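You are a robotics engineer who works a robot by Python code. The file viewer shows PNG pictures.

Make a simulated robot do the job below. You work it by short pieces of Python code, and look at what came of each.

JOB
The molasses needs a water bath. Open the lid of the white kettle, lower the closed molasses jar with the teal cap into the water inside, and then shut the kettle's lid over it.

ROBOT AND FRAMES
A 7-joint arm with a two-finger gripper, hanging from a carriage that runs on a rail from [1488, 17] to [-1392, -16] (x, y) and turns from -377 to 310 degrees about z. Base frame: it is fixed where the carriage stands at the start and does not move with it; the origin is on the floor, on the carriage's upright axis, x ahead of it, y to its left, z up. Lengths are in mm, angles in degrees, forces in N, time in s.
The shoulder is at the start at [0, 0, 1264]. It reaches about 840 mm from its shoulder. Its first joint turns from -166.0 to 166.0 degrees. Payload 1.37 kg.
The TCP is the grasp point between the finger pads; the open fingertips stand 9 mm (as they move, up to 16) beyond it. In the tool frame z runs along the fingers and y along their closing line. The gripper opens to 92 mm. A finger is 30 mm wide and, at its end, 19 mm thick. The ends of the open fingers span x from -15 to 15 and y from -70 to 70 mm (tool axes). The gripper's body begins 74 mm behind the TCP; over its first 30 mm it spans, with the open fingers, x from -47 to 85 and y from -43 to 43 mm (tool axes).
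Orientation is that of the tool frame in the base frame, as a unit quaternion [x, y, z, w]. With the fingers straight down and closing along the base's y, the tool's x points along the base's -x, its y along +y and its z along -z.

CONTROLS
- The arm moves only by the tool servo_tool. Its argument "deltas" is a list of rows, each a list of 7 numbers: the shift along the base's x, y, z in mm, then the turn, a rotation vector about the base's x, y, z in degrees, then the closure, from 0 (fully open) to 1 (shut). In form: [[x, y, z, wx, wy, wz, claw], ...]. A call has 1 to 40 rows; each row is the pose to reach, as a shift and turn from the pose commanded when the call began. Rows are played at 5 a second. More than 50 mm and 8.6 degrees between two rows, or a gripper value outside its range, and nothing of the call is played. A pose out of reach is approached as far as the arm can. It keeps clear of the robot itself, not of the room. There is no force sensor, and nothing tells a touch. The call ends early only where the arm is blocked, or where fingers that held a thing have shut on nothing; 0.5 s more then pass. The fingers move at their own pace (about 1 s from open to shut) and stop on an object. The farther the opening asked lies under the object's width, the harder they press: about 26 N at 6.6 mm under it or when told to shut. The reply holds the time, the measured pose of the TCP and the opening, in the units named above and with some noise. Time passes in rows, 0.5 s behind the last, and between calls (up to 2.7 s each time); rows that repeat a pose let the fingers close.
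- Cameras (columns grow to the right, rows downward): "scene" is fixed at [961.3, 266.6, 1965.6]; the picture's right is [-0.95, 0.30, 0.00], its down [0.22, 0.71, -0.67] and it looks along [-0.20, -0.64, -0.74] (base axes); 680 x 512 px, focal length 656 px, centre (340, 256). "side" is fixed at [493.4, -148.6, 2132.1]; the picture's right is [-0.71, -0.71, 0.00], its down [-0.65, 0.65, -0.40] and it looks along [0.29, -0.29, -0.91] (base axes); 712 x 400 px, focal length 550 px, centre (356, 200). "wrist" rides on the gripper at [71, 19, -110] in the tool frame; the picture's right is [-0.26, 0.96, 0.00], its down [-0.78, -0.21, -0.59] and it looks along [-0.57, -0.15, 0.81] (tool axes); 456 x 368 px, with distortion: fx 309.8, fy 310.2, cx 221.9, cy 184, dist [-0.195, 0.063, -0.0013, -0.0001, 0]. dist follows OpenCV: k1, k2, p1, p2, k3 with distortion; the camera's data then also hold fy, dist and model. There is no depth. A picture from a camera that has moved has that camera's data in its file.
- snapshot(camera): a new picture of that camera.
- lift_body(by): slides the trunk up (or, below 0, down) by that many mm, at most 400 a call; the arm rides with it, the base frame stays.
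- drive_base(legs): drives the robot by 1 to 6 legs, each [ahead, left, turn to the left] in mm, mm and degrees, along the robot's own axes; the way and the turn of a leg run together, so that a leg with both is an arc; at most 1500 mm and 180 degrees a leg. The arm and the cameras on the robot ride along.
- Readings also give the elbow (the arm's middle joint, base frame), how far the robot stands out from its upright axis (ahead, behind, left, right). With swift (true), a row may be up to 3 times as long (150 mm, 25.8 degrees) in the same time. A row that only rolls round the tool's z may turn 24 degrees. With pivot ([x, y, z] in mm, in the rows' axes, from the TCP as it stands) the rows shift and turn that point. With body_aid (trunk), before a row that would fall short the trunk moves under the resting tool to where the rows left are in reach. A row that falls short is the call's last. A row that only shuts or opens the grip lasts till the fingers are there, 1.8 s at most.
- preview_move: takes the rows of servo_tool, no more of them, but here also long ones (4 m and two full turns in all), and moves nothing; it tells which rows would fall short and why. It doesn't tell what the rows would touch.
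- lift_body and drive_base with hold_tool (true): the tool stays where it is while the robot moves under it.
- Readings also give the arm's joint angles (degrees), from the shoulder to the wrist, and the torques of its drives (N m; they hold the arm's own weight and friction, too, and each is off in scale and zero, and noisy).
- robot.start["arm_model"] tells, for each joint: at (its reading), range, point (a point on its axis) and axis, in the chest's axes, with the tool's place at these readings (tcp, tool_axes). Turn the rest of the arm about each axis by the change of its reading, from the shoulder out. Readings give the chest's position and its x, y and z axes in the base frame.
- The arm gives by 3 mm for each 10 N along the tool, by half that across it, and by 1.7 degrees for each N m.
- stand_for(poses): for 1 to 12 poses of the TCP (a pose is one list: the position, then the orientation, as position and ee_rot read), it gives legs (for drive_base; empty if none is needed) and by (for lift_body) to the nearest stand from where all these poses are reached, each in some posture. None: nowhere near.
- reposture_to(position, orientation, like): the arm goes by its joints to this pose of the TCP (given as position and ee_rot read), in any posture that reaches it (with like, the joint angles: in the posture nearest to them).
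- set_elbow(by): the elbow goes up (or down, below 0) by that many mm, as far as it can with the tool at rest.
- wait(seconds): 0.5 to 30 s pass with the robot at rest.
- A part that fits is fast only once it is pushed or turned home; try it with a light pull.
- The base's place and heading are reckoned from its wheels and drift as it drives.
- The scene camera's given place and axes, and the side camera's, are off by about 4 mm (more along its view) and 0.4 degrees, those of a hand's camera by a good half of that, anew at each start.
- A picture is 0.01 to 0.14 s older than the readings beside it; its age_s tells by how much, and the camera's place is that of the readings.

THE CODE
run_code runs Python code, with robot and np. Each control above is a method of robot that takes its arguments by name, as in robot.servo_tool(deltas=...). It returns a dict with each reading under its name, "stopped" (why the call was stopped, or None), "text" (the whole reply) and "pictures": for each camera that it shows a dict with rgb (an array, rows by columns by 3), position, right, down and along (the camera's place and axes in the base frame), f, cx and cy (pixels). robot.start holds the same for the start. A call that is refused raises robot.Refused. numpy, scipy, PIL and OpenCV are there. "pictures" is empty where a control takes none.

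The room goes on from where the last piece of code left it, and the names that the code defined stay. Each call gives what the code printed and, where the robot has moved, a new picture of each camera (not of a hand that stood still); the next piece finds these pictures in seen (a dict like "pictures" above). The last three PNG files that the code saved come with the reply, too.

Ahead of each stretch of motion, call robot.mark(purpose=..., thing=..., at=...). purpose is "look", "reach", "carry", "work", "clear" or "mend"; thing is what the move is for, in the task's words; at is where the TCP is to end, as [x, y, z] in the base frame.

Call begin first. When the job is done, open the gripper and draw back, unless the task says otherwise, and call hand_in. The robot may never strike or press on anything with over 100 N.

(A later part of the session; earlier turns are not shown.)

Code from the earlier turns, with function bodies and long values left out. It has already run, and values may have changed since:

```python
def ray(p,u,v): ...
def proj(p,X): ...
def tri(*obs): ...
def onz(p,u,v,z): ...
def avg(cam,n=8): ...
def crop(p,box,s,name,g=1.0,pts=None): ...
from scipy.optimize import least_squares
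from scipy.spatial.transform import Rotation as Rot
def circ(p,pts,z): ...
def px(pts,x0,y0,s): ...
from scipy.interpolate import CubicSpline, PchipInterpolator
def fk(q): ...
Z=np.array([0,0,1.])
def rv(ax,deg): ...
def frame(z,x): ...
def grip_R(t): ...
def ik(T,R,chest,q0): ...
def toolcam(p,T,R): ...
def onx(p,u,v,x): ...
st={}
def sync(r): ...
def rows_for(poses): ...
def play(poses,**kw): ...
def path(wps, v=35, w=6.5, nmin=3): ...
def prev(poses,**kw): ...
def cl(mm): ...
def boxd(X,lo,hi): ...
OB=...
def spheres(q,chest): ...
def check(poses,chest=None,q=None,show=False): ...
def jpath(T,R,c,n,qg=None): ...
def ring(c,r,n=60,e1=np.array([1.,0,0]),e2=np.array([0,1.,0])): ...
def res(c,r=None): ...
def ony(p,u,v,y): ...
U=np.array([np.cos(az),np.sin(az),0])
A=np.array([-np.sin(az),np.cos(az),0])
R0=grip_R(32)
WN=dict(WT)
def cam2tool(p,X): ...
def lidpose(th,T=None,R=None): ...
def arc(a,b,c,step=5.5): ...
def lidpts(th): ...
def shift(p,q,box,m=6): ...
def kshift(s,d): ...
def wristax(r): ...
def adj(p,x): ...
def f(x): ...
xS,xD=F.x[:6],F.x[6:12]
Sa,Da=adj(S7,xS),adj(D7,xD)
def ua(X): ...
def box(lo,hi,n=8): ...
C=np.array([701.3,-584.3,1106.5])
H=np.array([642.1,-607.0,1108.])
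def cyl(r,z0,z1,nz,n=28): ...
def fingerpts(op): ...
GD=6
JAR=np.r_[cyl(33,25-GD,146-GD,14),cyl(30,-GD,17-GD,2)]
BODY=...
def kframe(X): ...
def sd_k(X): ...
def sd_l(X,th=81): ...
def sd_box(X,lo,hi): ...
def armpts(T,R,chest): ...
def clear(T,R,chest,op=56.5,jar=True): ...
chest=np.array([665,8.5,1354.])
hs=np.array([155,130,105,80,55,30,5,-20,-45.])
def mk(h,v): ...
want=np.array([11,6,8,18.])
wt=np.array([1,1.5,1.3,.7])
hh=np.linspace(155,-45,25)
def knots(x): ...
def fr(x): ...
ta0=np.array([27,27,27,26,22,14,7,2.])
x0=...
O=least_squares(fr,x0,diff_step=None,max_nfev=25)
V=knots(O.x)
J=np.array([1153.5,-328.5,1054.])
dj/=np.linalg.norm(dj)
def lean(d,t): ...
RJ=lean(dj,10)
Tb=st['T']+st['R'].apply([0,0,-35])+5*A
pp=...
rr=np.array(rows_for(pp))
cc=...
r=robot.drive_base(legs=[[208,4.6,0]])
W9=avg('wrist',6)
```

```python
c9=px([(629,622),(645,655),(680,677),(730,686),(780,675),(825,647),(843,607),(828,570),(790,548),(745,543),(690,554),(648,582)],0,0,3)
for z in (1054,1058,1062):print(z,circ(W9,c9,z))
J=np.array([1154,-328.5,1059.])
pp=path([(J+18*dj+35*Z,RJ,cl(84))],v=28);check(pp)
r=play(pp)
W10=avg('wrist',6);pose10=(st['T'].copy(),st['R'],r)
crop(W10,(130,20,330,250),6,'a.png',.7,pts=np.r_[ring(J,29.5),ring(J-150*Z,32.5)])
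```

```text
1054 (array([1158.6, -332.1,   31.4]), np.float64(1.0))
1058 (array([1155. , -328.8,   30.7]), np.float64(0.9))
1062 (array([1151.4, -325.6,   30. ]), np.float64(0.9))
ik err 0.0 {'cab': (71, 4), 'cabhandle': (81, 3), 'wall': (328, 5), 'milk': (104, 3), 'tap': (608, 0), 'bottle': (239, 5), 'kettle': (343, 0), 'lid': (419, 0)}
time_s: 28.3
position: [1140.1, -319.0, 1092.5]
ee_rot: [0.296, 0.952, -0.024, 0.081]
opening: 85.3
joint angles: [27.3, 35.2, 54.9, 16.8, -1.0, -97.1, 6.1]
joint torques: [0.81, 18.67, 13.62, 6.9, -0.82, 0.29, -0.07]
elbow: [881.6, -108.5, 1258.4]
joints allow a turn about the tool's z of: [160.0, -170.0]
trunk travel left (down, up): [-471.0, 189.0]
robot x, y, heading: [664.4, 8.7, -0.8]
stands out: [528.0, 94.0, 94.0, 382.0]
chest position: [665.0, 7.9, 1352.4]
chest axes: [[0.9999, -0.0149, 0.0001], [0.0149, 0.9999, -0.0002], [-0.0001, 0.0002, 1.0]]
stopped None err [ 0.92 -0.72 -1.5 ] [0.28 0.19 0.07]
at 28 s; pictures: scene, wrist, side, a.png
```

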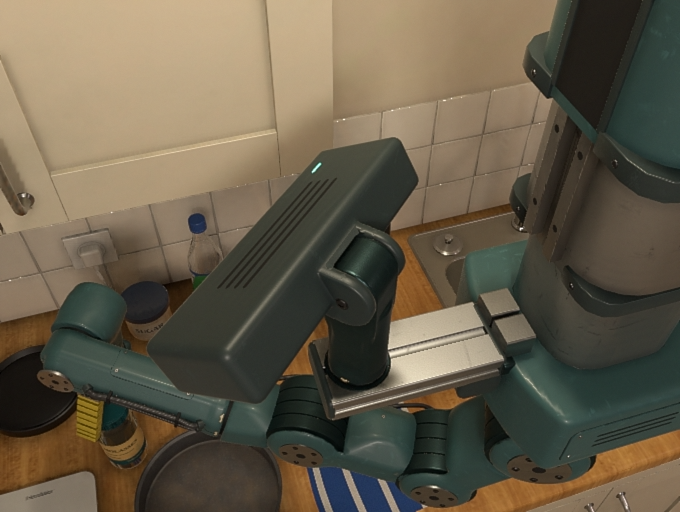

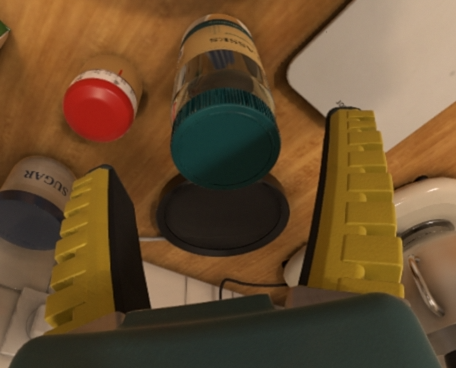

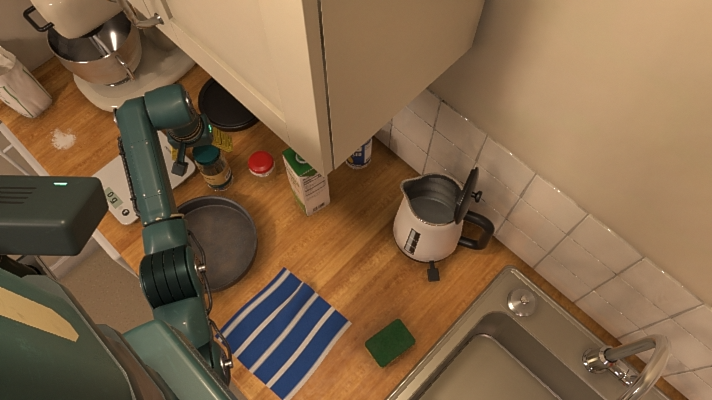

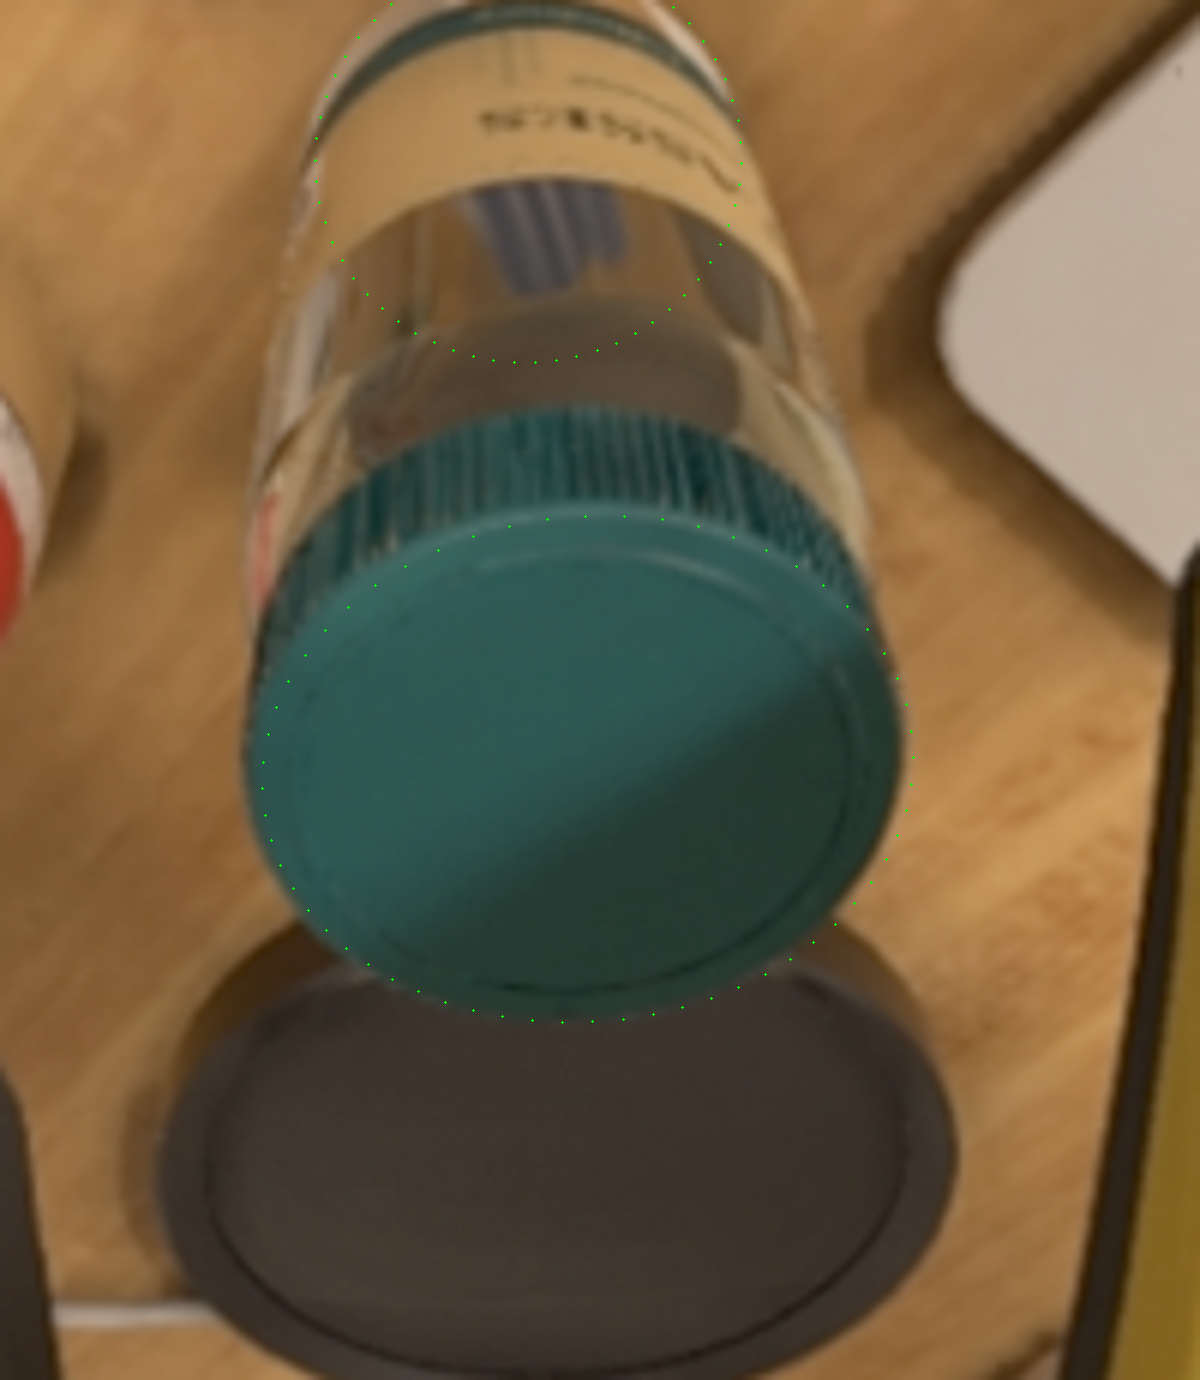

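```python
def camat(T,R):
    q=dict(WN);q['position']=T+R.apply(WN['position'])
    for k in('right','down','along'):q[k]=R.apply(WN[k])
    return q
c10=px([(245,760),(265,860),(330,938),(440,1000),(560,1018),(700,995),(820,920),(885,830),(903,730),(860,625),(760,545),(610,506),(460,530),(330,610)],130,20,6)
Wc10=camat(st['T'],st['R'])
for z in (1054,1056,1058,1060):print(z,circ(W9,c9,z),circ(W10,c10,z),circ(Wc10,c10,z))
cl10=px([(300,550),(380,470),(480,420),(590,405),(700,425),(800,485),(850,560)],130,20,6)
for z in (1036,1039,1042):print(z,circ(W10,cl10,z))
b9=px([(625,310),(655,275),(700,260),(745,268),(775,295)],0,0,3)
for z in (905,910,915):print(z,circ(W9,b9,z))
print('pad at 55.7',[onx(WN,u/3,v/3,15) for u,v in [(445,475),(378,665),(358,800),(850,378),(912,540),(925,690)]])
```

```text
1054 (array([1158.6, -332.1,   31.4]), np.float64(1.0)) (array([1155.6, -331.6,   30.7]), np.float64(0.5)) (array([1157.6, -333.7,   31.3]), np.float64(0.6))
1056 (array([1156.8, -330.4,   31.1]), np.float64(1.0)) (array([1154.5, -330.5,   30.2]), np.float64(0.5)) (array([1156.4, -332.5,   30.9]), np.float64(0.5))
1058 (array([1155. , -328.8,   30.7]), np.float64(0.9)) (array([1153.3, -329.3,   29.8]), np.float64(0.4)) (array([1155.2, -331.3,   30.4]), np.float64(0.6))
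1060 (array([1153.2, -327.2,   30.3]), np.float64(0.9)) (array([1152.1, -328.1,   29.3]), np.float64(0.5)) (array([1154.1, -330.1,   29.9]), np.float64(0.5))
1036 (array([1155.7, -331. ,   30.1]), np.float64(0.2))
1039 (array([1154.1, -329.5,   29.6]), np.float64(0.2))
1042 (array([1152.6, -328. ,   29. ]), np.float64(0.2))
905 (array([1158. , -330.3,   33.1]), np.float64(0.2))
910 (array([1155.6, -328.1,   32.6]), np.float64(0.1))
915 (array([1153.1, -325.9,   32. ]), np.float64(0.1))
pad at 55.7 [array([ 15. , -27.5,  -2.2]), array([ 15. , -27.3, -40.1]), array([ 15. , -24.4, -58.6]), array([15. , 28.4, -1.8]), array([ 15. ,  28.7, -37.7]), array([ 15. ,  25.7, -57.4])]
at 28 s; pictures: none, as the robot has not moved
```

```python
J=np.array([1154.3,-330,1058.]);TJ=J-8.5*Z
pp=path([(TJ+3*dj+14*Z,RJ,cl(80)),(TJ,RJ,cl(76))],v=16)+[(TJ,RJ,cl(76)),(TJ,RJ,cl(46))]
prev(pp)
r=play(pp)
W11=avg('wrist',6);pose11=(st['T'].copy(),st['R'],r)
crop(W11,(0,0,456,368),3,'a.png',.7,pts=np.r_[ring(J,30),ring(J-147*Z,32.5)])
```

```text
every row is in reach
time_s: 30.5
position: [1155.9, -329.8, 1049.0]
ee_rot: [0.296, 0.951, -0.026, 0.086]
opening: 56.7
joint angles: [27.6, 40.2, 44.7, 14.4, -0.9, -89.2, 6.0]
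joint torques: [0.69, 18.98, 14.2, 6.63, -1.03, 0.28, 0.01]
elbow: [894.6, -116.8, 1256.4]
joints allow a turn about the tool's z of: [160.0, -170.0]
trunk travel left (down, up): [-471.0, 189.0]
robot x, y, heading: [664.4, 8.7, -0.8]
stands out: [533.0, 94.0, 94.0, 378.0]
chest position: [664.9, 8.1, 1352.4]
chest axes: [[0.9999, -0.0148, 0.0], [0.0148, 0.9999, 0.0], [0.0, 0.0, 1.0]]
stopped None err [ 1.6  0.2 -0.5] [-0.11 -0.3   0.03]
at 31 s; pictures: scene, wrist, side, a.png
```

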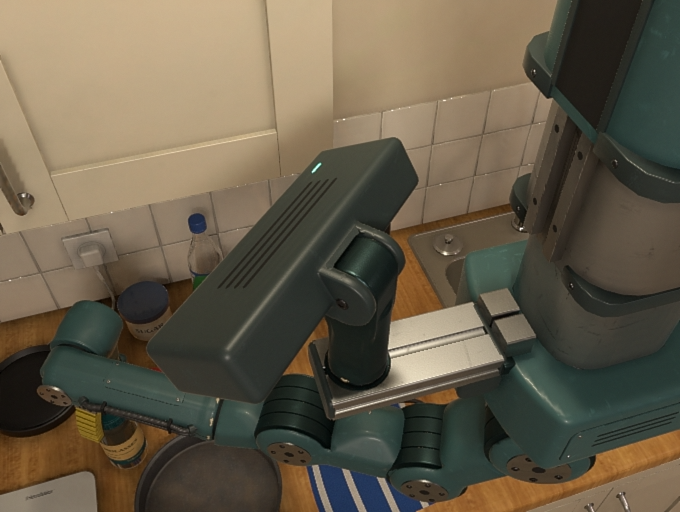

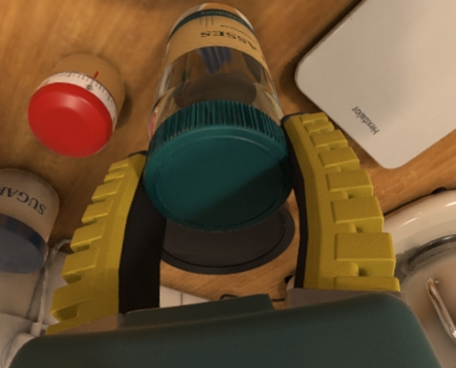

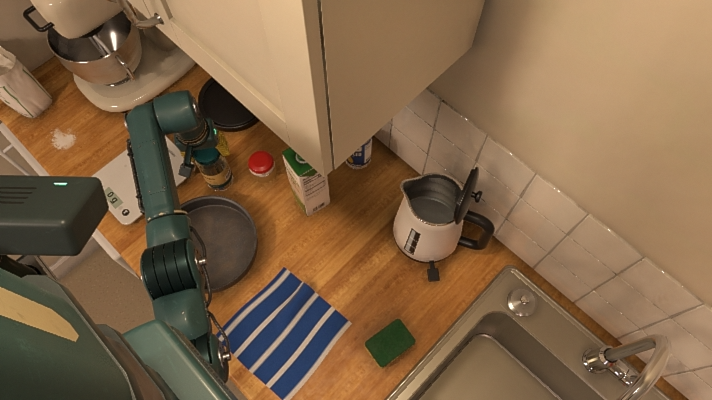

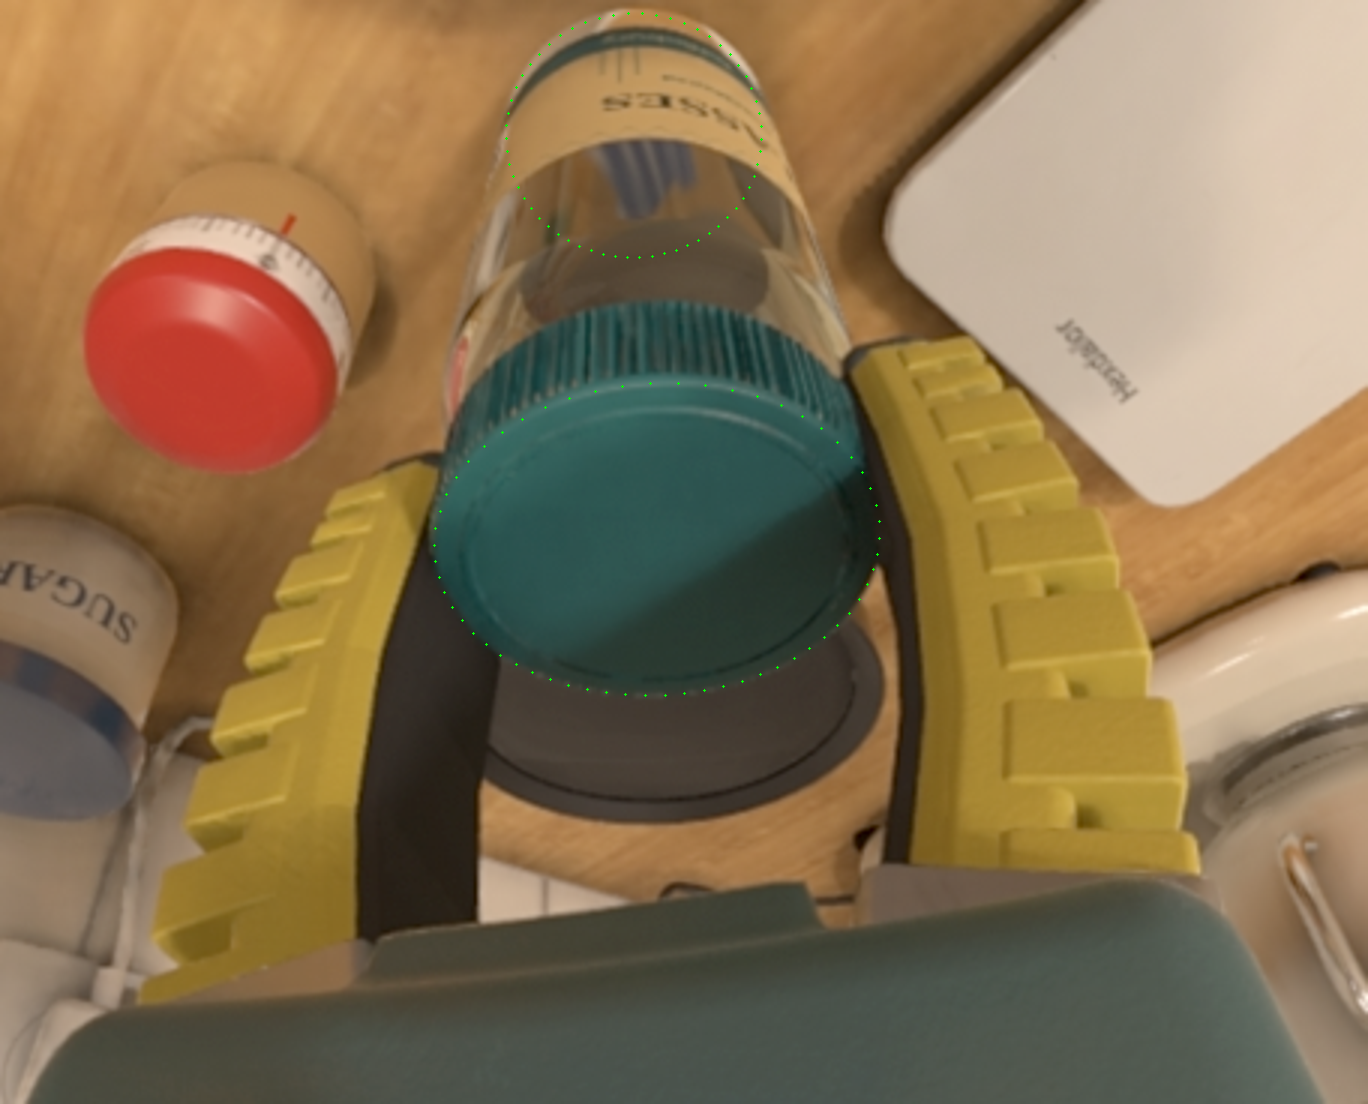

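```python
cj=cl(46)
def jarpts(leanj=10,GD=8.5):
    X=np.r_[cyl(32.8,25-GD,147-GD,14),cyl(30,-GD,20-GD,2)]
    return rv([0,1,0],leanj).apply(X)+[1,0,0]
JAR=jarpts();print((st['T']+st['R'].apply(JAR))[13*28:14*28].mean(0))
chest=np.array([664.9,8.1,1352.4])
hs=np.array([160,130,105,80,55,30,5,-22,-50.]);hh=np.linspace(160,-50,29)
def knots(x): return np.r_[x.reshape(-1,5),[[3.5,-5,1.0,10,0]]]
want=np.array([12,6,8,19.])
ta0=np.array([27,28,30,29,25,19,14,11.]);x0=np.c_[np.full(8,10.),[52,46,42,35,26,12,3,-2],np.zeros(8),ta0,np.zeros(8)].ravel()
O=least_squares(fr,x0,max_nfev=25)
V=knots(O.x);print(np.c_[hs,V])
for h,v in zip(hh,PchipInterpolator(-hs,V)(-hh)):print(round(h),clear(*mk(h,v),chest))
def azd(a): return np.array([np.cos(np.radians(a)),np.sin(np.radians(a)),0])
carry=[(TJ+30*Z+3*dj,RJ,cj),([1105,-308,1118],lean(azd(143),12),cj),([985,-298,1122],lean(azd(133),18),cj),([860,-328,1135],lean(azd(120),22),cj),([735,-395,1190],lean(azd(110),27),cj),([682,-480,1268],lean(azd(110),28),cj)]
pp=path(carry,v=28);print(len(pp));check(pp,show=True);prev(pp)
for T,R,c in pp:
    X=T+R.apply(JAR);print(T.round(),'bottom',X[:,2].min().round(),'pan',(np.linalg.norm(X[:,:2]-[1031,-199],axis=1).min()-116).round(),'milk',sd_box(X,*OB['milk']).min().round(),'timer',(np.linalg.norm(X[:,:2]-[1093,-418],axis=1).min()-35).round(),clear(T,R,chest).round())
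```

```text
[1153.49 -329.44  910.83]
[[160.    10.88  69.13  -2.28  37.6    1.29]
 [130.    11.52  59.41  -0.77  36.42   2.19]
 [105.    12.97  49.81   1.06  35.32   3.07]
 [ 80.    14.18  37.87   3.07  33.13   3.49]
 [ 55.    12.87  20.98   4.78  26.92   2.21]
 [ 30.     9.01   8.61   4.74  21.42   1.04]
 [  5.     5.13  -0.91   5.32  16.53   0.51]
 [-22.    -0.11  -3.73   5.61  12.37   0.35]
 [-50.     3.5   -5.     1.    10.     0.  ]]
160 [ 26.35 140.87  20.26  40.64]
152 [ 20.82 133.44  20.28  38.61]
145 [ 16.38 126.04  19.86  36.29]
138 [ 14.72 118.67  19.57  33.75]
130 [ 13.8  111.34  19.62  31.04]
122 [ 13.32 104.    20.05  28.72]
115 [11.76 95.87 15.8  25.85]
108 [11.56 87.75 12.15 22.96]
100 [11.37 79.65  7.75 20.77]
92 [11.15 71.56  7.38 17.89]
85 [10.72 63.51  7.23 16.08]
78 [10.33 55.55  7.22 18.02]
70 [10.31 47.78  7.45 18.72]
62 [10.77 40.36  7.75 21.1 ]
55 [11.28 33.4   8.07 25.39]
48 [11.93 26.93  8.28 30.53]
40 [12.81 21.5   8.2  35.89]
32 [13.63 17.7   7.96 41.47]
25 [14.63 12.21  7.96 47.37]
18 [15.31  7.27  8.1  52.4 ]
10 [16.14  6.83  8.24 57.82]
2 [17.66  5.77  8.2  63.82]
-5 [18.94  5.35  7.63 70.14]
-12 [19.79  5.54  7.07 76.7 ]
-20 [20.8   4.79  7.22 83.42]
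-28 [21.74  4.99  8.28 90.01]
-35 [22.6   4.25  8.1  95.92]
-42 [ 23.29   2.87   6.98 101.6 ]
-50 [ 22.97   1.63   5.95 107.5 ]
25
0 [1154. -330. 1059.] [ 28.  41.  45.  14.  -1. -91.   6.] 0.0
1 [1152. -329. 1077.] [ 28.  41.  47.  15.  -1. -93.   6.] 0.0
2 [1140. -322. 1099.] [ 28.  36.  54.  17.  -1. -97.   7.] 0.0
3 [1116. -311. 1115.] [  28.   26.   64.   23.   -2. -102.    8.] 0.0
4 [1093. -306. 1119.] [  29.   17.   71.   28.   -2. -104.    8.] 0.0
5 [1067. -303. 1120.] [  30.    8.   77.   34.   -2. -106.    9.] 0.0
6 [1039. -300. 1120.] [  31.   -1.   82.   41.   -3. -107.   10.] 0.0
7 [1010. -299. 1121.] [  32.   -9.   86.   48.   -4. -108.   11.] 0.0
8 [ 983. -298. 1122.] [  34.  -17.   89.   54.   -4. -108.   11.] 0.0
9 [ 956. -300. 1124.] [  36.  -23.   91.   59.   -5. -109.   12.] 0.0
10 [ 929. -306. 1126.] [  39.  -28.   92.   64.   -5. -109.   11.] 0.0
11 [ 903. -314. 1129.] [  42.  -32.   93.   68.   -5. -109.   11.] 0.0
12 [ 877. -322. 1132.] [  46.  -34.   93.   71.   -5. -109.   10.] 0.0
13 [ 853. -331. 1136.] [  50.  -36.   94.   74.   -4. -109.    9.] 0.0
14 [ 828. -340. 1143.] [  54.  -37.   94.   76.   -4. -110.    7.] 0.0
15 [ 803. -351. 1152.] [  58.  -37.   95.   77.   -3. -110.    5.] 0.0
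16 [ 779. -363. 1162.] [  63.  -35.   95.   77.   -2. -111.    4.] 0.0
17 [ 758. -377. 1174.] [  67.  -32.   95.   75.   -1. -112.    1.] 0.0
18 [ 740. -391. 1186.] [  71.  -28.   95.   72.    1. -113.   -1.] 0.0
19 [ 725. -405. 1199.] [  75.  -22.   95.   68.    2. -114.   -3.] 0.0
20 [ 712. -422. 1214.] [  78.  -16.   95.   63.    4. -115.   -5.] 0.0
21 [ 700. -440. 1231.] [  80.   -8.   94.   57.    5. -115.   -7.] 0.0
22 [ 690. -460. 1249.] [  82.    0.   93.   49.    6. -115.   -8.] 0.0
23 [ 684. -473. 1261.] [  83.    7.   91.   45.    7. -115.   -9.] 0.0
24 [ 682. -480. 1268.] [  84.   10.   90.   43.    7. -115.   -9.] 0.0
ik err 0.0 {'cab': (14, 21), 'cabhandle': (72, 3), 'wall': (181, 24), 'milk': (53, 11), 'tap': (362, 24), 'bottle': (214, 14), 'kettle': (116, 20), 'lid': (54, 24)}
every row is in reach
[1154. -330. 1059.] bottom 921.0 pan 30.0 milk 139.0 timer 39.0 [409. 395. 496. 103.]
[1152. -329. 1077.] bottom 938.0 pan 28.0 milk 138.0 timer 40.0 [410. 393. 494.  86.]
[1140. -322. 1099.] bottom 960.0 pan 15.0 milk 130.0 timer 40.0 [406. 389. 487.  68.]
[1116. -311. 1115.] bottom 975.0 pan -8.0 milk 116.0 timer 41.0 [394. 377. 471.  62.]
[1093. -306. 1119.] bottom 979.0 pan -25.0 milk 101.0 timer 41.0 [378. 363. 454.  65.]
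[1067. -303. 1120.] bottom 979.0 pan -39.0 milk 86.0 timer 44.0 [359. 347. 435.  72.]
[1039. -300. 1120.] bottom 979.0 pan -47.0 milk 71.0 timer 51.0 [339. 328. 416.  79.]
[1010. -299. 1121.] bottom 979.0 pan -46.0 milk 59.0 timer 62.0 [318. 311. 395.  85.]
[ 983. -298. 1122.] bottom 980.0 pan -38.0 milk 54.0 timer 77.0 [298. 292. 374.  89.]
[ 956. -300. 1124.] bottom 982.0 pan -22.0 milk 49.0 timer 93.0 [276. 273. 353.  91.]
[ 929. -306. 1126.] bottom 984.0 pan -1.0 milk 41.0 timer 110.0 [252. 252. 329.  89.]
[ 903. -314. 1129.] bottom 986.0 pan 24.0 milk 32.0 timer 128.0 [228. 230. 304.  86.]
[ 877. -322. 1132.] bottom 990.0 pan 49.0 milk 27.0 timer 147.0 [204. 210. 279.  82.]
[ 853. -331. 1136.] bottom 994.0 pan 73.0 milk 33.0 timer 168.0 [181. 192. 256.  77.]
[ 828. -340. 1143.] bottom 1000.0 pan 99.0 milk 47.0 timer 189.0 [158. 174. 233.  72.]
[ 803. -351. 1152.] bottom 1009.0 pan 126.0 milk 67.0 timer 211.0 [134. 159. 209.  69.]
[ 779. -363. 1162.] bottom 1019.0 pan 152.0 milk 89.0 timer 233.0 [111. 147. 185.  72.]
[ 758. -377. 1174.] bottom 1031.0 pan 178.0 milk 111.0 timer 254.0 [ 90. 138. 163.  69.]
[ 740. -391. 1186.] bottom 1044.0 pan 201.0 milk 129.0 timer 272.0 [ 70. 131. 143.  56.]
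[ 725. -405. 1199.] bottom 1057.0 pan 221.0 milk 144.0 timer 288.0 [ 52. 127. 124.  42.]
[ 712. -422. 1214.] bottom 1072.0 pan 242.0 milk 157.0 timer 302.0 [ 35. 128. 103.  28.]
[ 700. -440. 1231.] bottom 1088.0 pan 262.0 milk 169.0 timer 316.0 [ 16. 134.  79.  19.]
[ 690. -460. 1249.] bottom 1106.0 pan 282.0 milk 179.0 timer 330.0 [ 16. 143.  55.  22.]
[ 684. -473. 1261.] bottom 1119.0 pan 295.0 milk 185.0 timer 338.0 [ 25. 149.  40.  27.]
[ 682. -480. 1268.] bottom 1126.0 pan 301.0 milk 188.0 timer 342.0 [ 30. 153.  34.  29.]
at 31 s; pictures: scene, wrist, side
```

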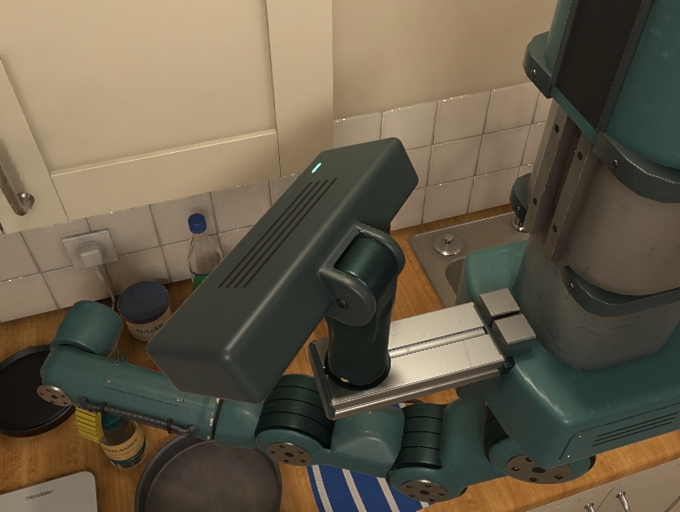

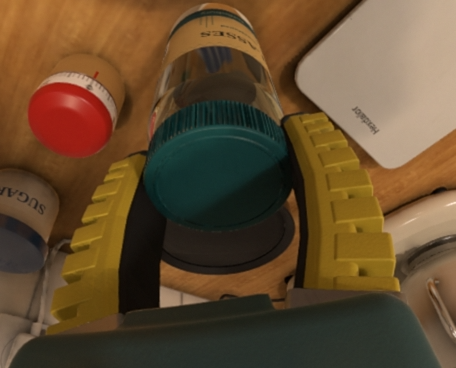

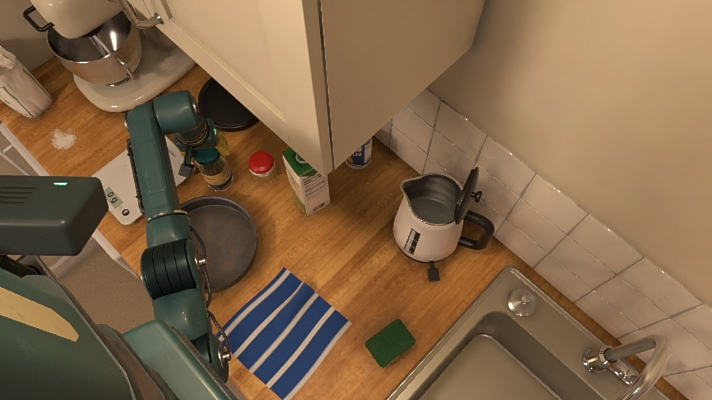

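```python
carry=[(TJ+35*Z+3*dj,RJ,cj),([1105,-308,1120],lean(azd(143),12),cj),([985,-293,1124],lean(azd(133),18),cj),([850,-320,1138],lean(azd(120),23),cj),([715,-378,1195],lean(azd(110),30),cj),([676,-482,1268],lean(azd(111),33),cj)]
pp=path(carry,v=27);print(len(pp));check(pp)
tx=robot.preview_move(deltas=[[float(x) for x in r] for r in rows_for(pp)])['text'];print(tx)
mm=min(sd_box(T+R.apply(JAR),*OB['milk']).min() for T,R,c in pp);cm=np.min([clear(T,R,chest) for T,R,c in pp],0);print(mm,cm)
assert 'every row' in tx and mm>25 and cm.min()>18
robot.mark(purpose='carry',thing='molasses jar',at=[706,-588,1060])
r=play(pp)
W12=avg('wrist',6);D12=avg('side',6);pose12=(st['T'].copy(),st['R'],r)
def jarrings(T,R,l=10,GD=8.5,dx=1,dy=0): return T+R.apply(rv([0,1,0],l).apply(np.r_[ring([0,0,-GD],30),ring([0,0,147-GD],32.5)])+[dx,dy,0])
crop(W12,(0,0,456,368),3,'a.png',.6,pts=np.r_[ring(C,54.4),lidpts(81)])
crop({**WN,'rgb':W12['rgb']},(100,0,356,250),4,'b.png',.6,pts=jarrings(np.zeros(3),Rot.identity()))
```

```text
26
ik err 0.0 {'cab': (37, 24), 'cabhandle': (70, 3), 'wall': (180, 25), 'milk': (62, 11), 'tap': (352, 23), 'bottle': (226, 13), 'kettle': (126, 22), 'lid': (53, 25)}
every row is in reach
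34.53205753251987 [ 18.81 142.22  25.41  39.84]
time_s: 36.3
position: [677.0, -482.3, 1266.9]
ee_rot: [0.545, 0.79, -0.16, 0.231]
opening: 56.7
joint angles: [85.0, 5.2, 90.1, 48.5, 9.7, -111.9, -10.6]
joint torques: [0.53, 15.44, 14.06, 6.95, -0.43, 1.3, -0.07]
elbow: [678.7, -157.3, 1246.9]
joints allow a turn about the tool's z of: [180.0, -160.0]
trunk travel left (down, up): [-471.0, 189.0]
robot x, y, heading: [664.4, 8.7, -0.8]
stands out: [345.0, 94.0, 94.0, 526.0]
chest position: [664.9, 8.2, 1352.3]
chest axes: [[0.9999, -0.0148, 0.0], [0.0148, 0.9999, 0.0002], [0.0, -0.0002, 1.0]]
stopped None err [ 1.  -0.3 -1.1] [ 0.32  0.18 -0.22]
at 36 s; pictures: scene, wrist, side, a.png, b.png
```

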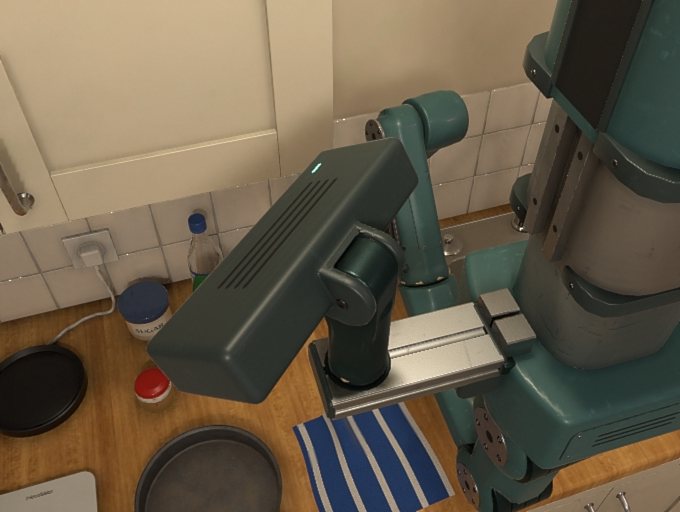

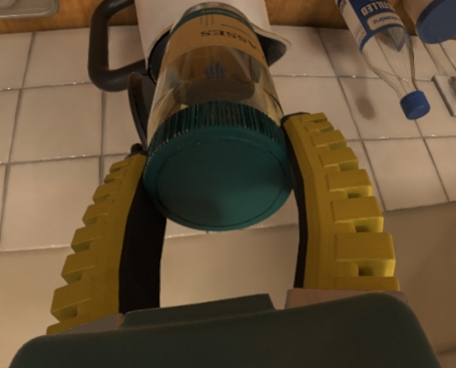

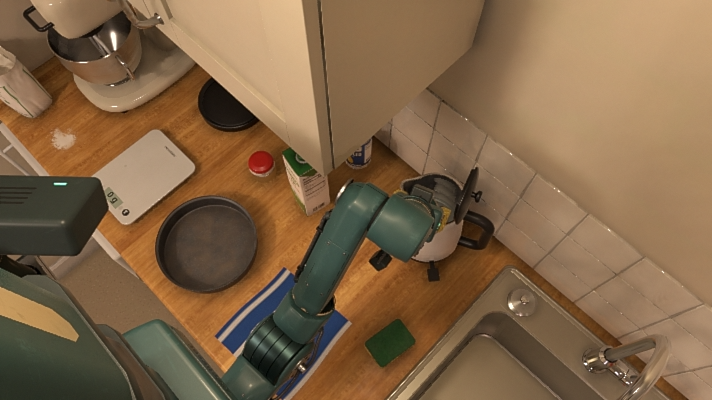

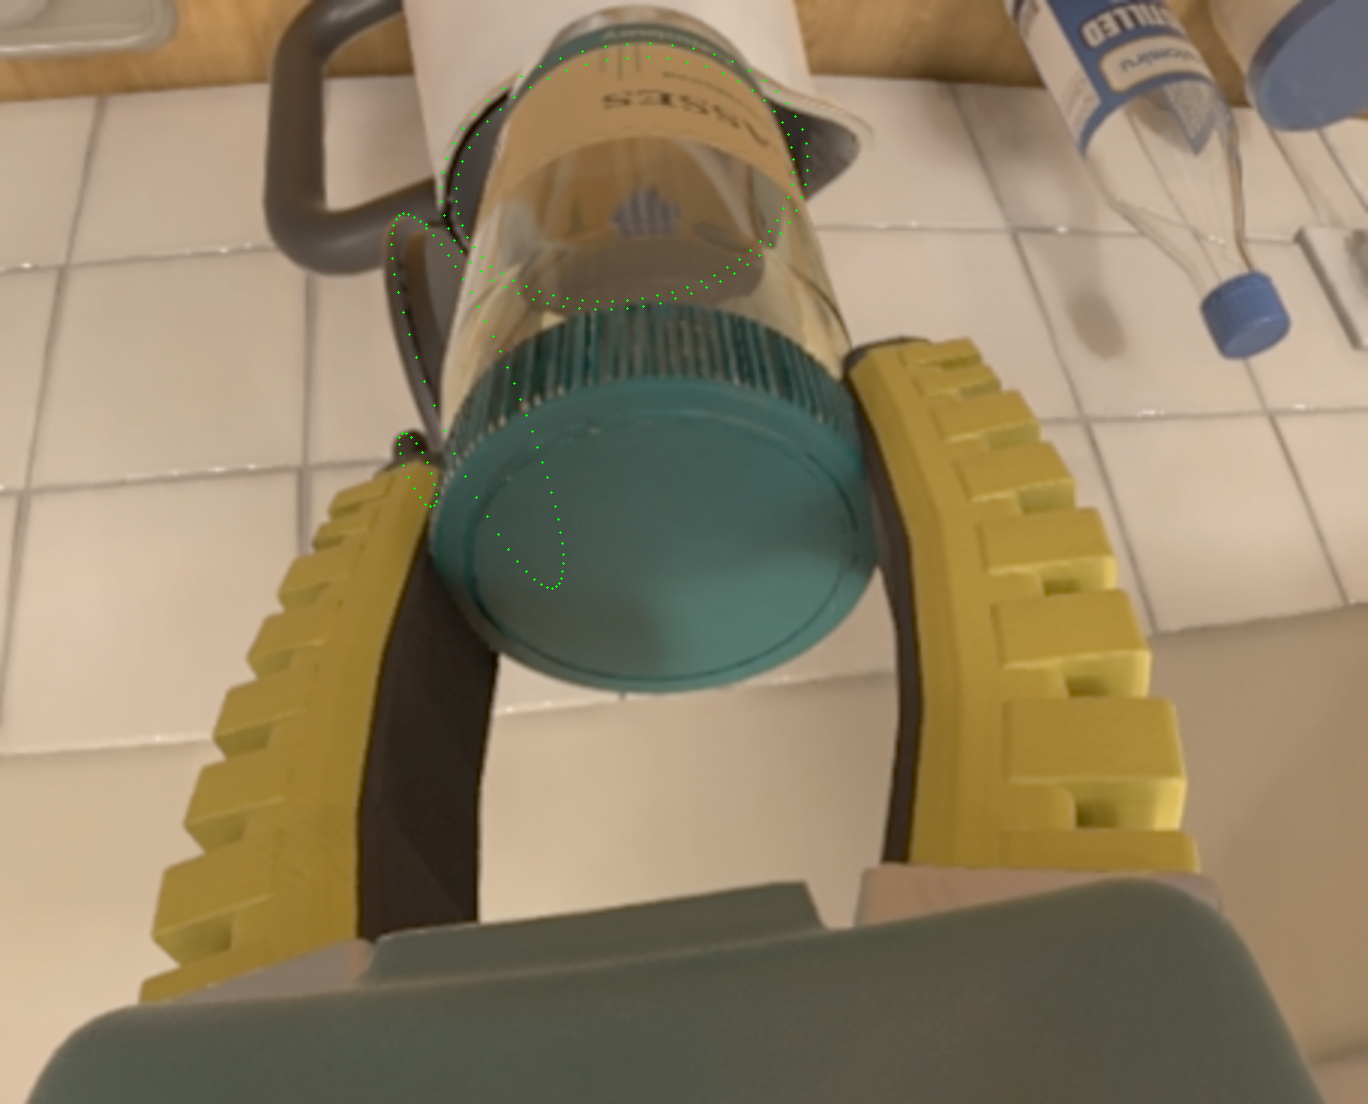

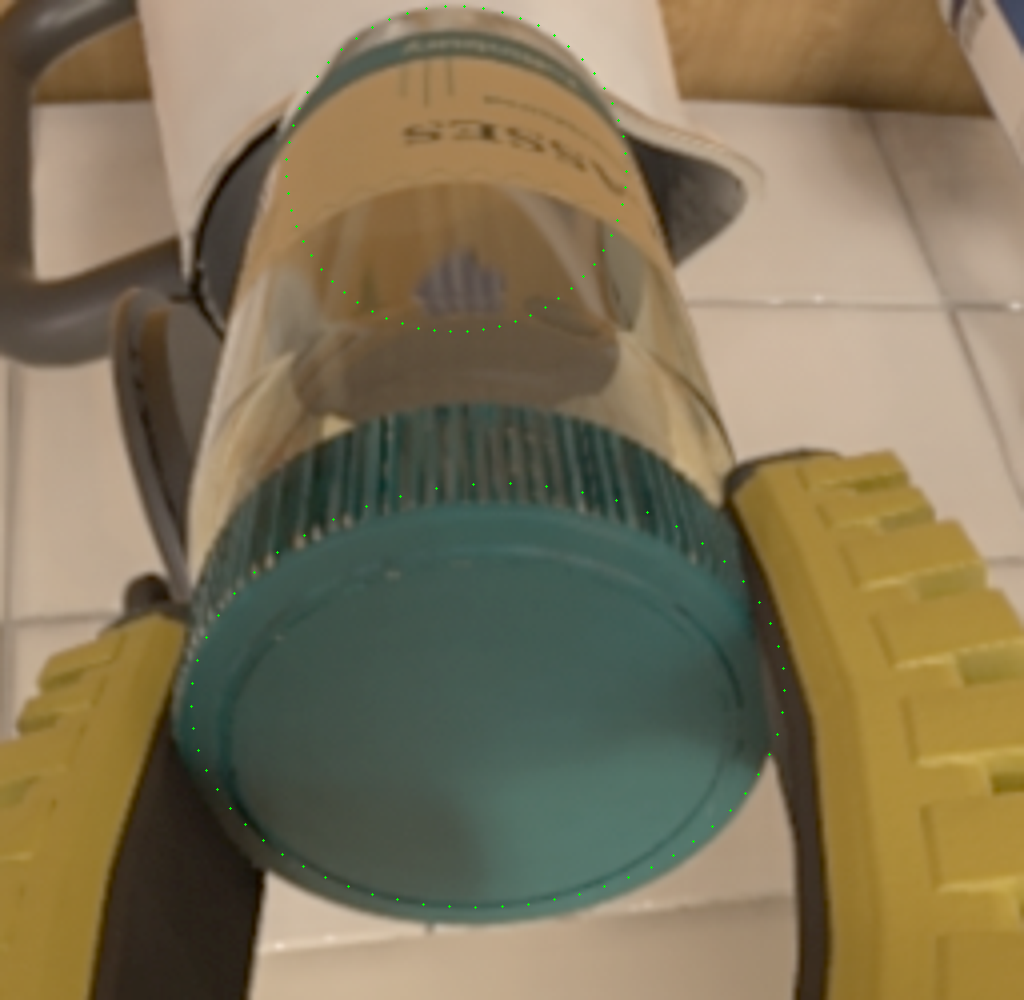

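```python
V2=V.copy();V2[0]=[11,72,-1.5,35,1];V2[1,3]=35.8;V2[7]=[1.5,-3.7,4.2,12.4,0];V2[6,0]=6
fV=PchipInterpolator(-hs,V2)
def ins(h): return (*mk(h,fV(-h)),cj)
for h in np.arange(160,-51,-10.):print(h,clear(*ins(h)[:2],chest))
pp=path([ins(158),ins(130),ins(105),ins(96)],v=12,w=3)
print(np.min([clear(T,R,chest) for T,R,c in pp],0));prev(pp+[ins(h) for h in np.arange(90,-56,-8.)])
r=play(pp)
W13=avg('wrist',6);D13=avg('side',6);S13=avg('scene',4);pose13=(st['T'].copy(),st['R'],r)
def show(Wp,Dp,Sp=None):
    T=np.array(st['r']['position']);R=Rot.from_quat(st['r']['ee_rot'])
    X=np.r_[T+R.apply(np.r_[fingerpts(st['r']['opening']),box([-23,-43,-128],[23,43,-74])]),ring(C,54.4)]
    crop(Wp,(0,0,456,368),3,'a.png',.6,pts=np.r_[ring(C,54.4),lidpts(81)])
    crop(adj(Dp,xD),(380,150,510,270),9,'b.png',.6,pts=X)
    if Sp is not None:
        Wc,a=wristax(st['r']);crop(adj(Sp,xS),(300,70,470,200),6,'c.png',.7,pts=np.r_[[Wc+94.7*a],armpts(T,R,chest)])
show(W13,D13,S13)
```

```text
160.0 [ 21.86 141.9   20.54  36.55]
150.0 [ 15.77 131.54  20.09  35.12]
140.0 [ 12.63 121.39  19.86  32.98]
130.0 [ 12.81 111.39  19.69  30.39]
120.0 [ 12.58 101.36  19.08  27.43]
110.0 [11.73 90.48 13.2  24.08]
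100.0 [11.23 79.63  7.75 20.88]
90.0 [10.77 68.86  7.46 17.26]
80.0 [10.16 58.19  6.98 17.03]
70.0 [10.31 47.78  7.45 18.72]
60.0 [10.94 37.99  7.71 22.33]
50.0 [11.67 29.03  8.2  28.79]
40.0 [12.81 21.52  8.13 35.88]
30.0 [14.09 16.55  7.93 43.38]
20.0 [15.12  8.4   8.37 50.68]
10.0 [16.36  6.41  8.97 57.73]
0.0 [18.83  4.88  8.98 65.68]
-10.0 [20.67  4.98  8.11 73.82]
-20.0 [21.61  4.95  7.78 82.15]
-30.0 [22.33  4.21  6.48 90.58]
-40.0 [22.94  2.8   6.08 98.98]
-50.0 [ 22.97   1.63   5.95 107.5 ]
[11.09 75.32  7.53 18.94]
every row is in reach
time_s: 39.7
position: [698.9, -536.6, 1204.2]
ee_rot: [0.517, 0.802, -0.191, 0.232]
opening: 56.7
joint angles: [81.8, 6.7, 77.7, 48.7, 6.0, -98.4, -14.3]
joint torques: [1.06, 17.05, 15.25, 7.64, -0.57, 1.35, -0.11]
elbow: [689.7, -167.4, 1219.3]
joints allow a turn about the tool's z of: [180.0, -150.0]
trunk travel left (down, up): [-471.0, 189.0]
robot x, y, heading: [664.4, 8.7, -0.8]
stands out: [345.0, 94.0, 94.0, 581.0]
chest position: [664.8, 8.2, 1352.3]
chest axes: [[0.9999, -0.0149, -0.0001], [0.0149, 0.9999, 0.0002], [0.0001, -0.0002, 1.0]]
stopped None err [ 0.58 -0.03  1.7 ] [-0.03 -0.27 -0.08]
at 40 s; pictures: scene, wrist, side, a.png, b.png, c.png
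```

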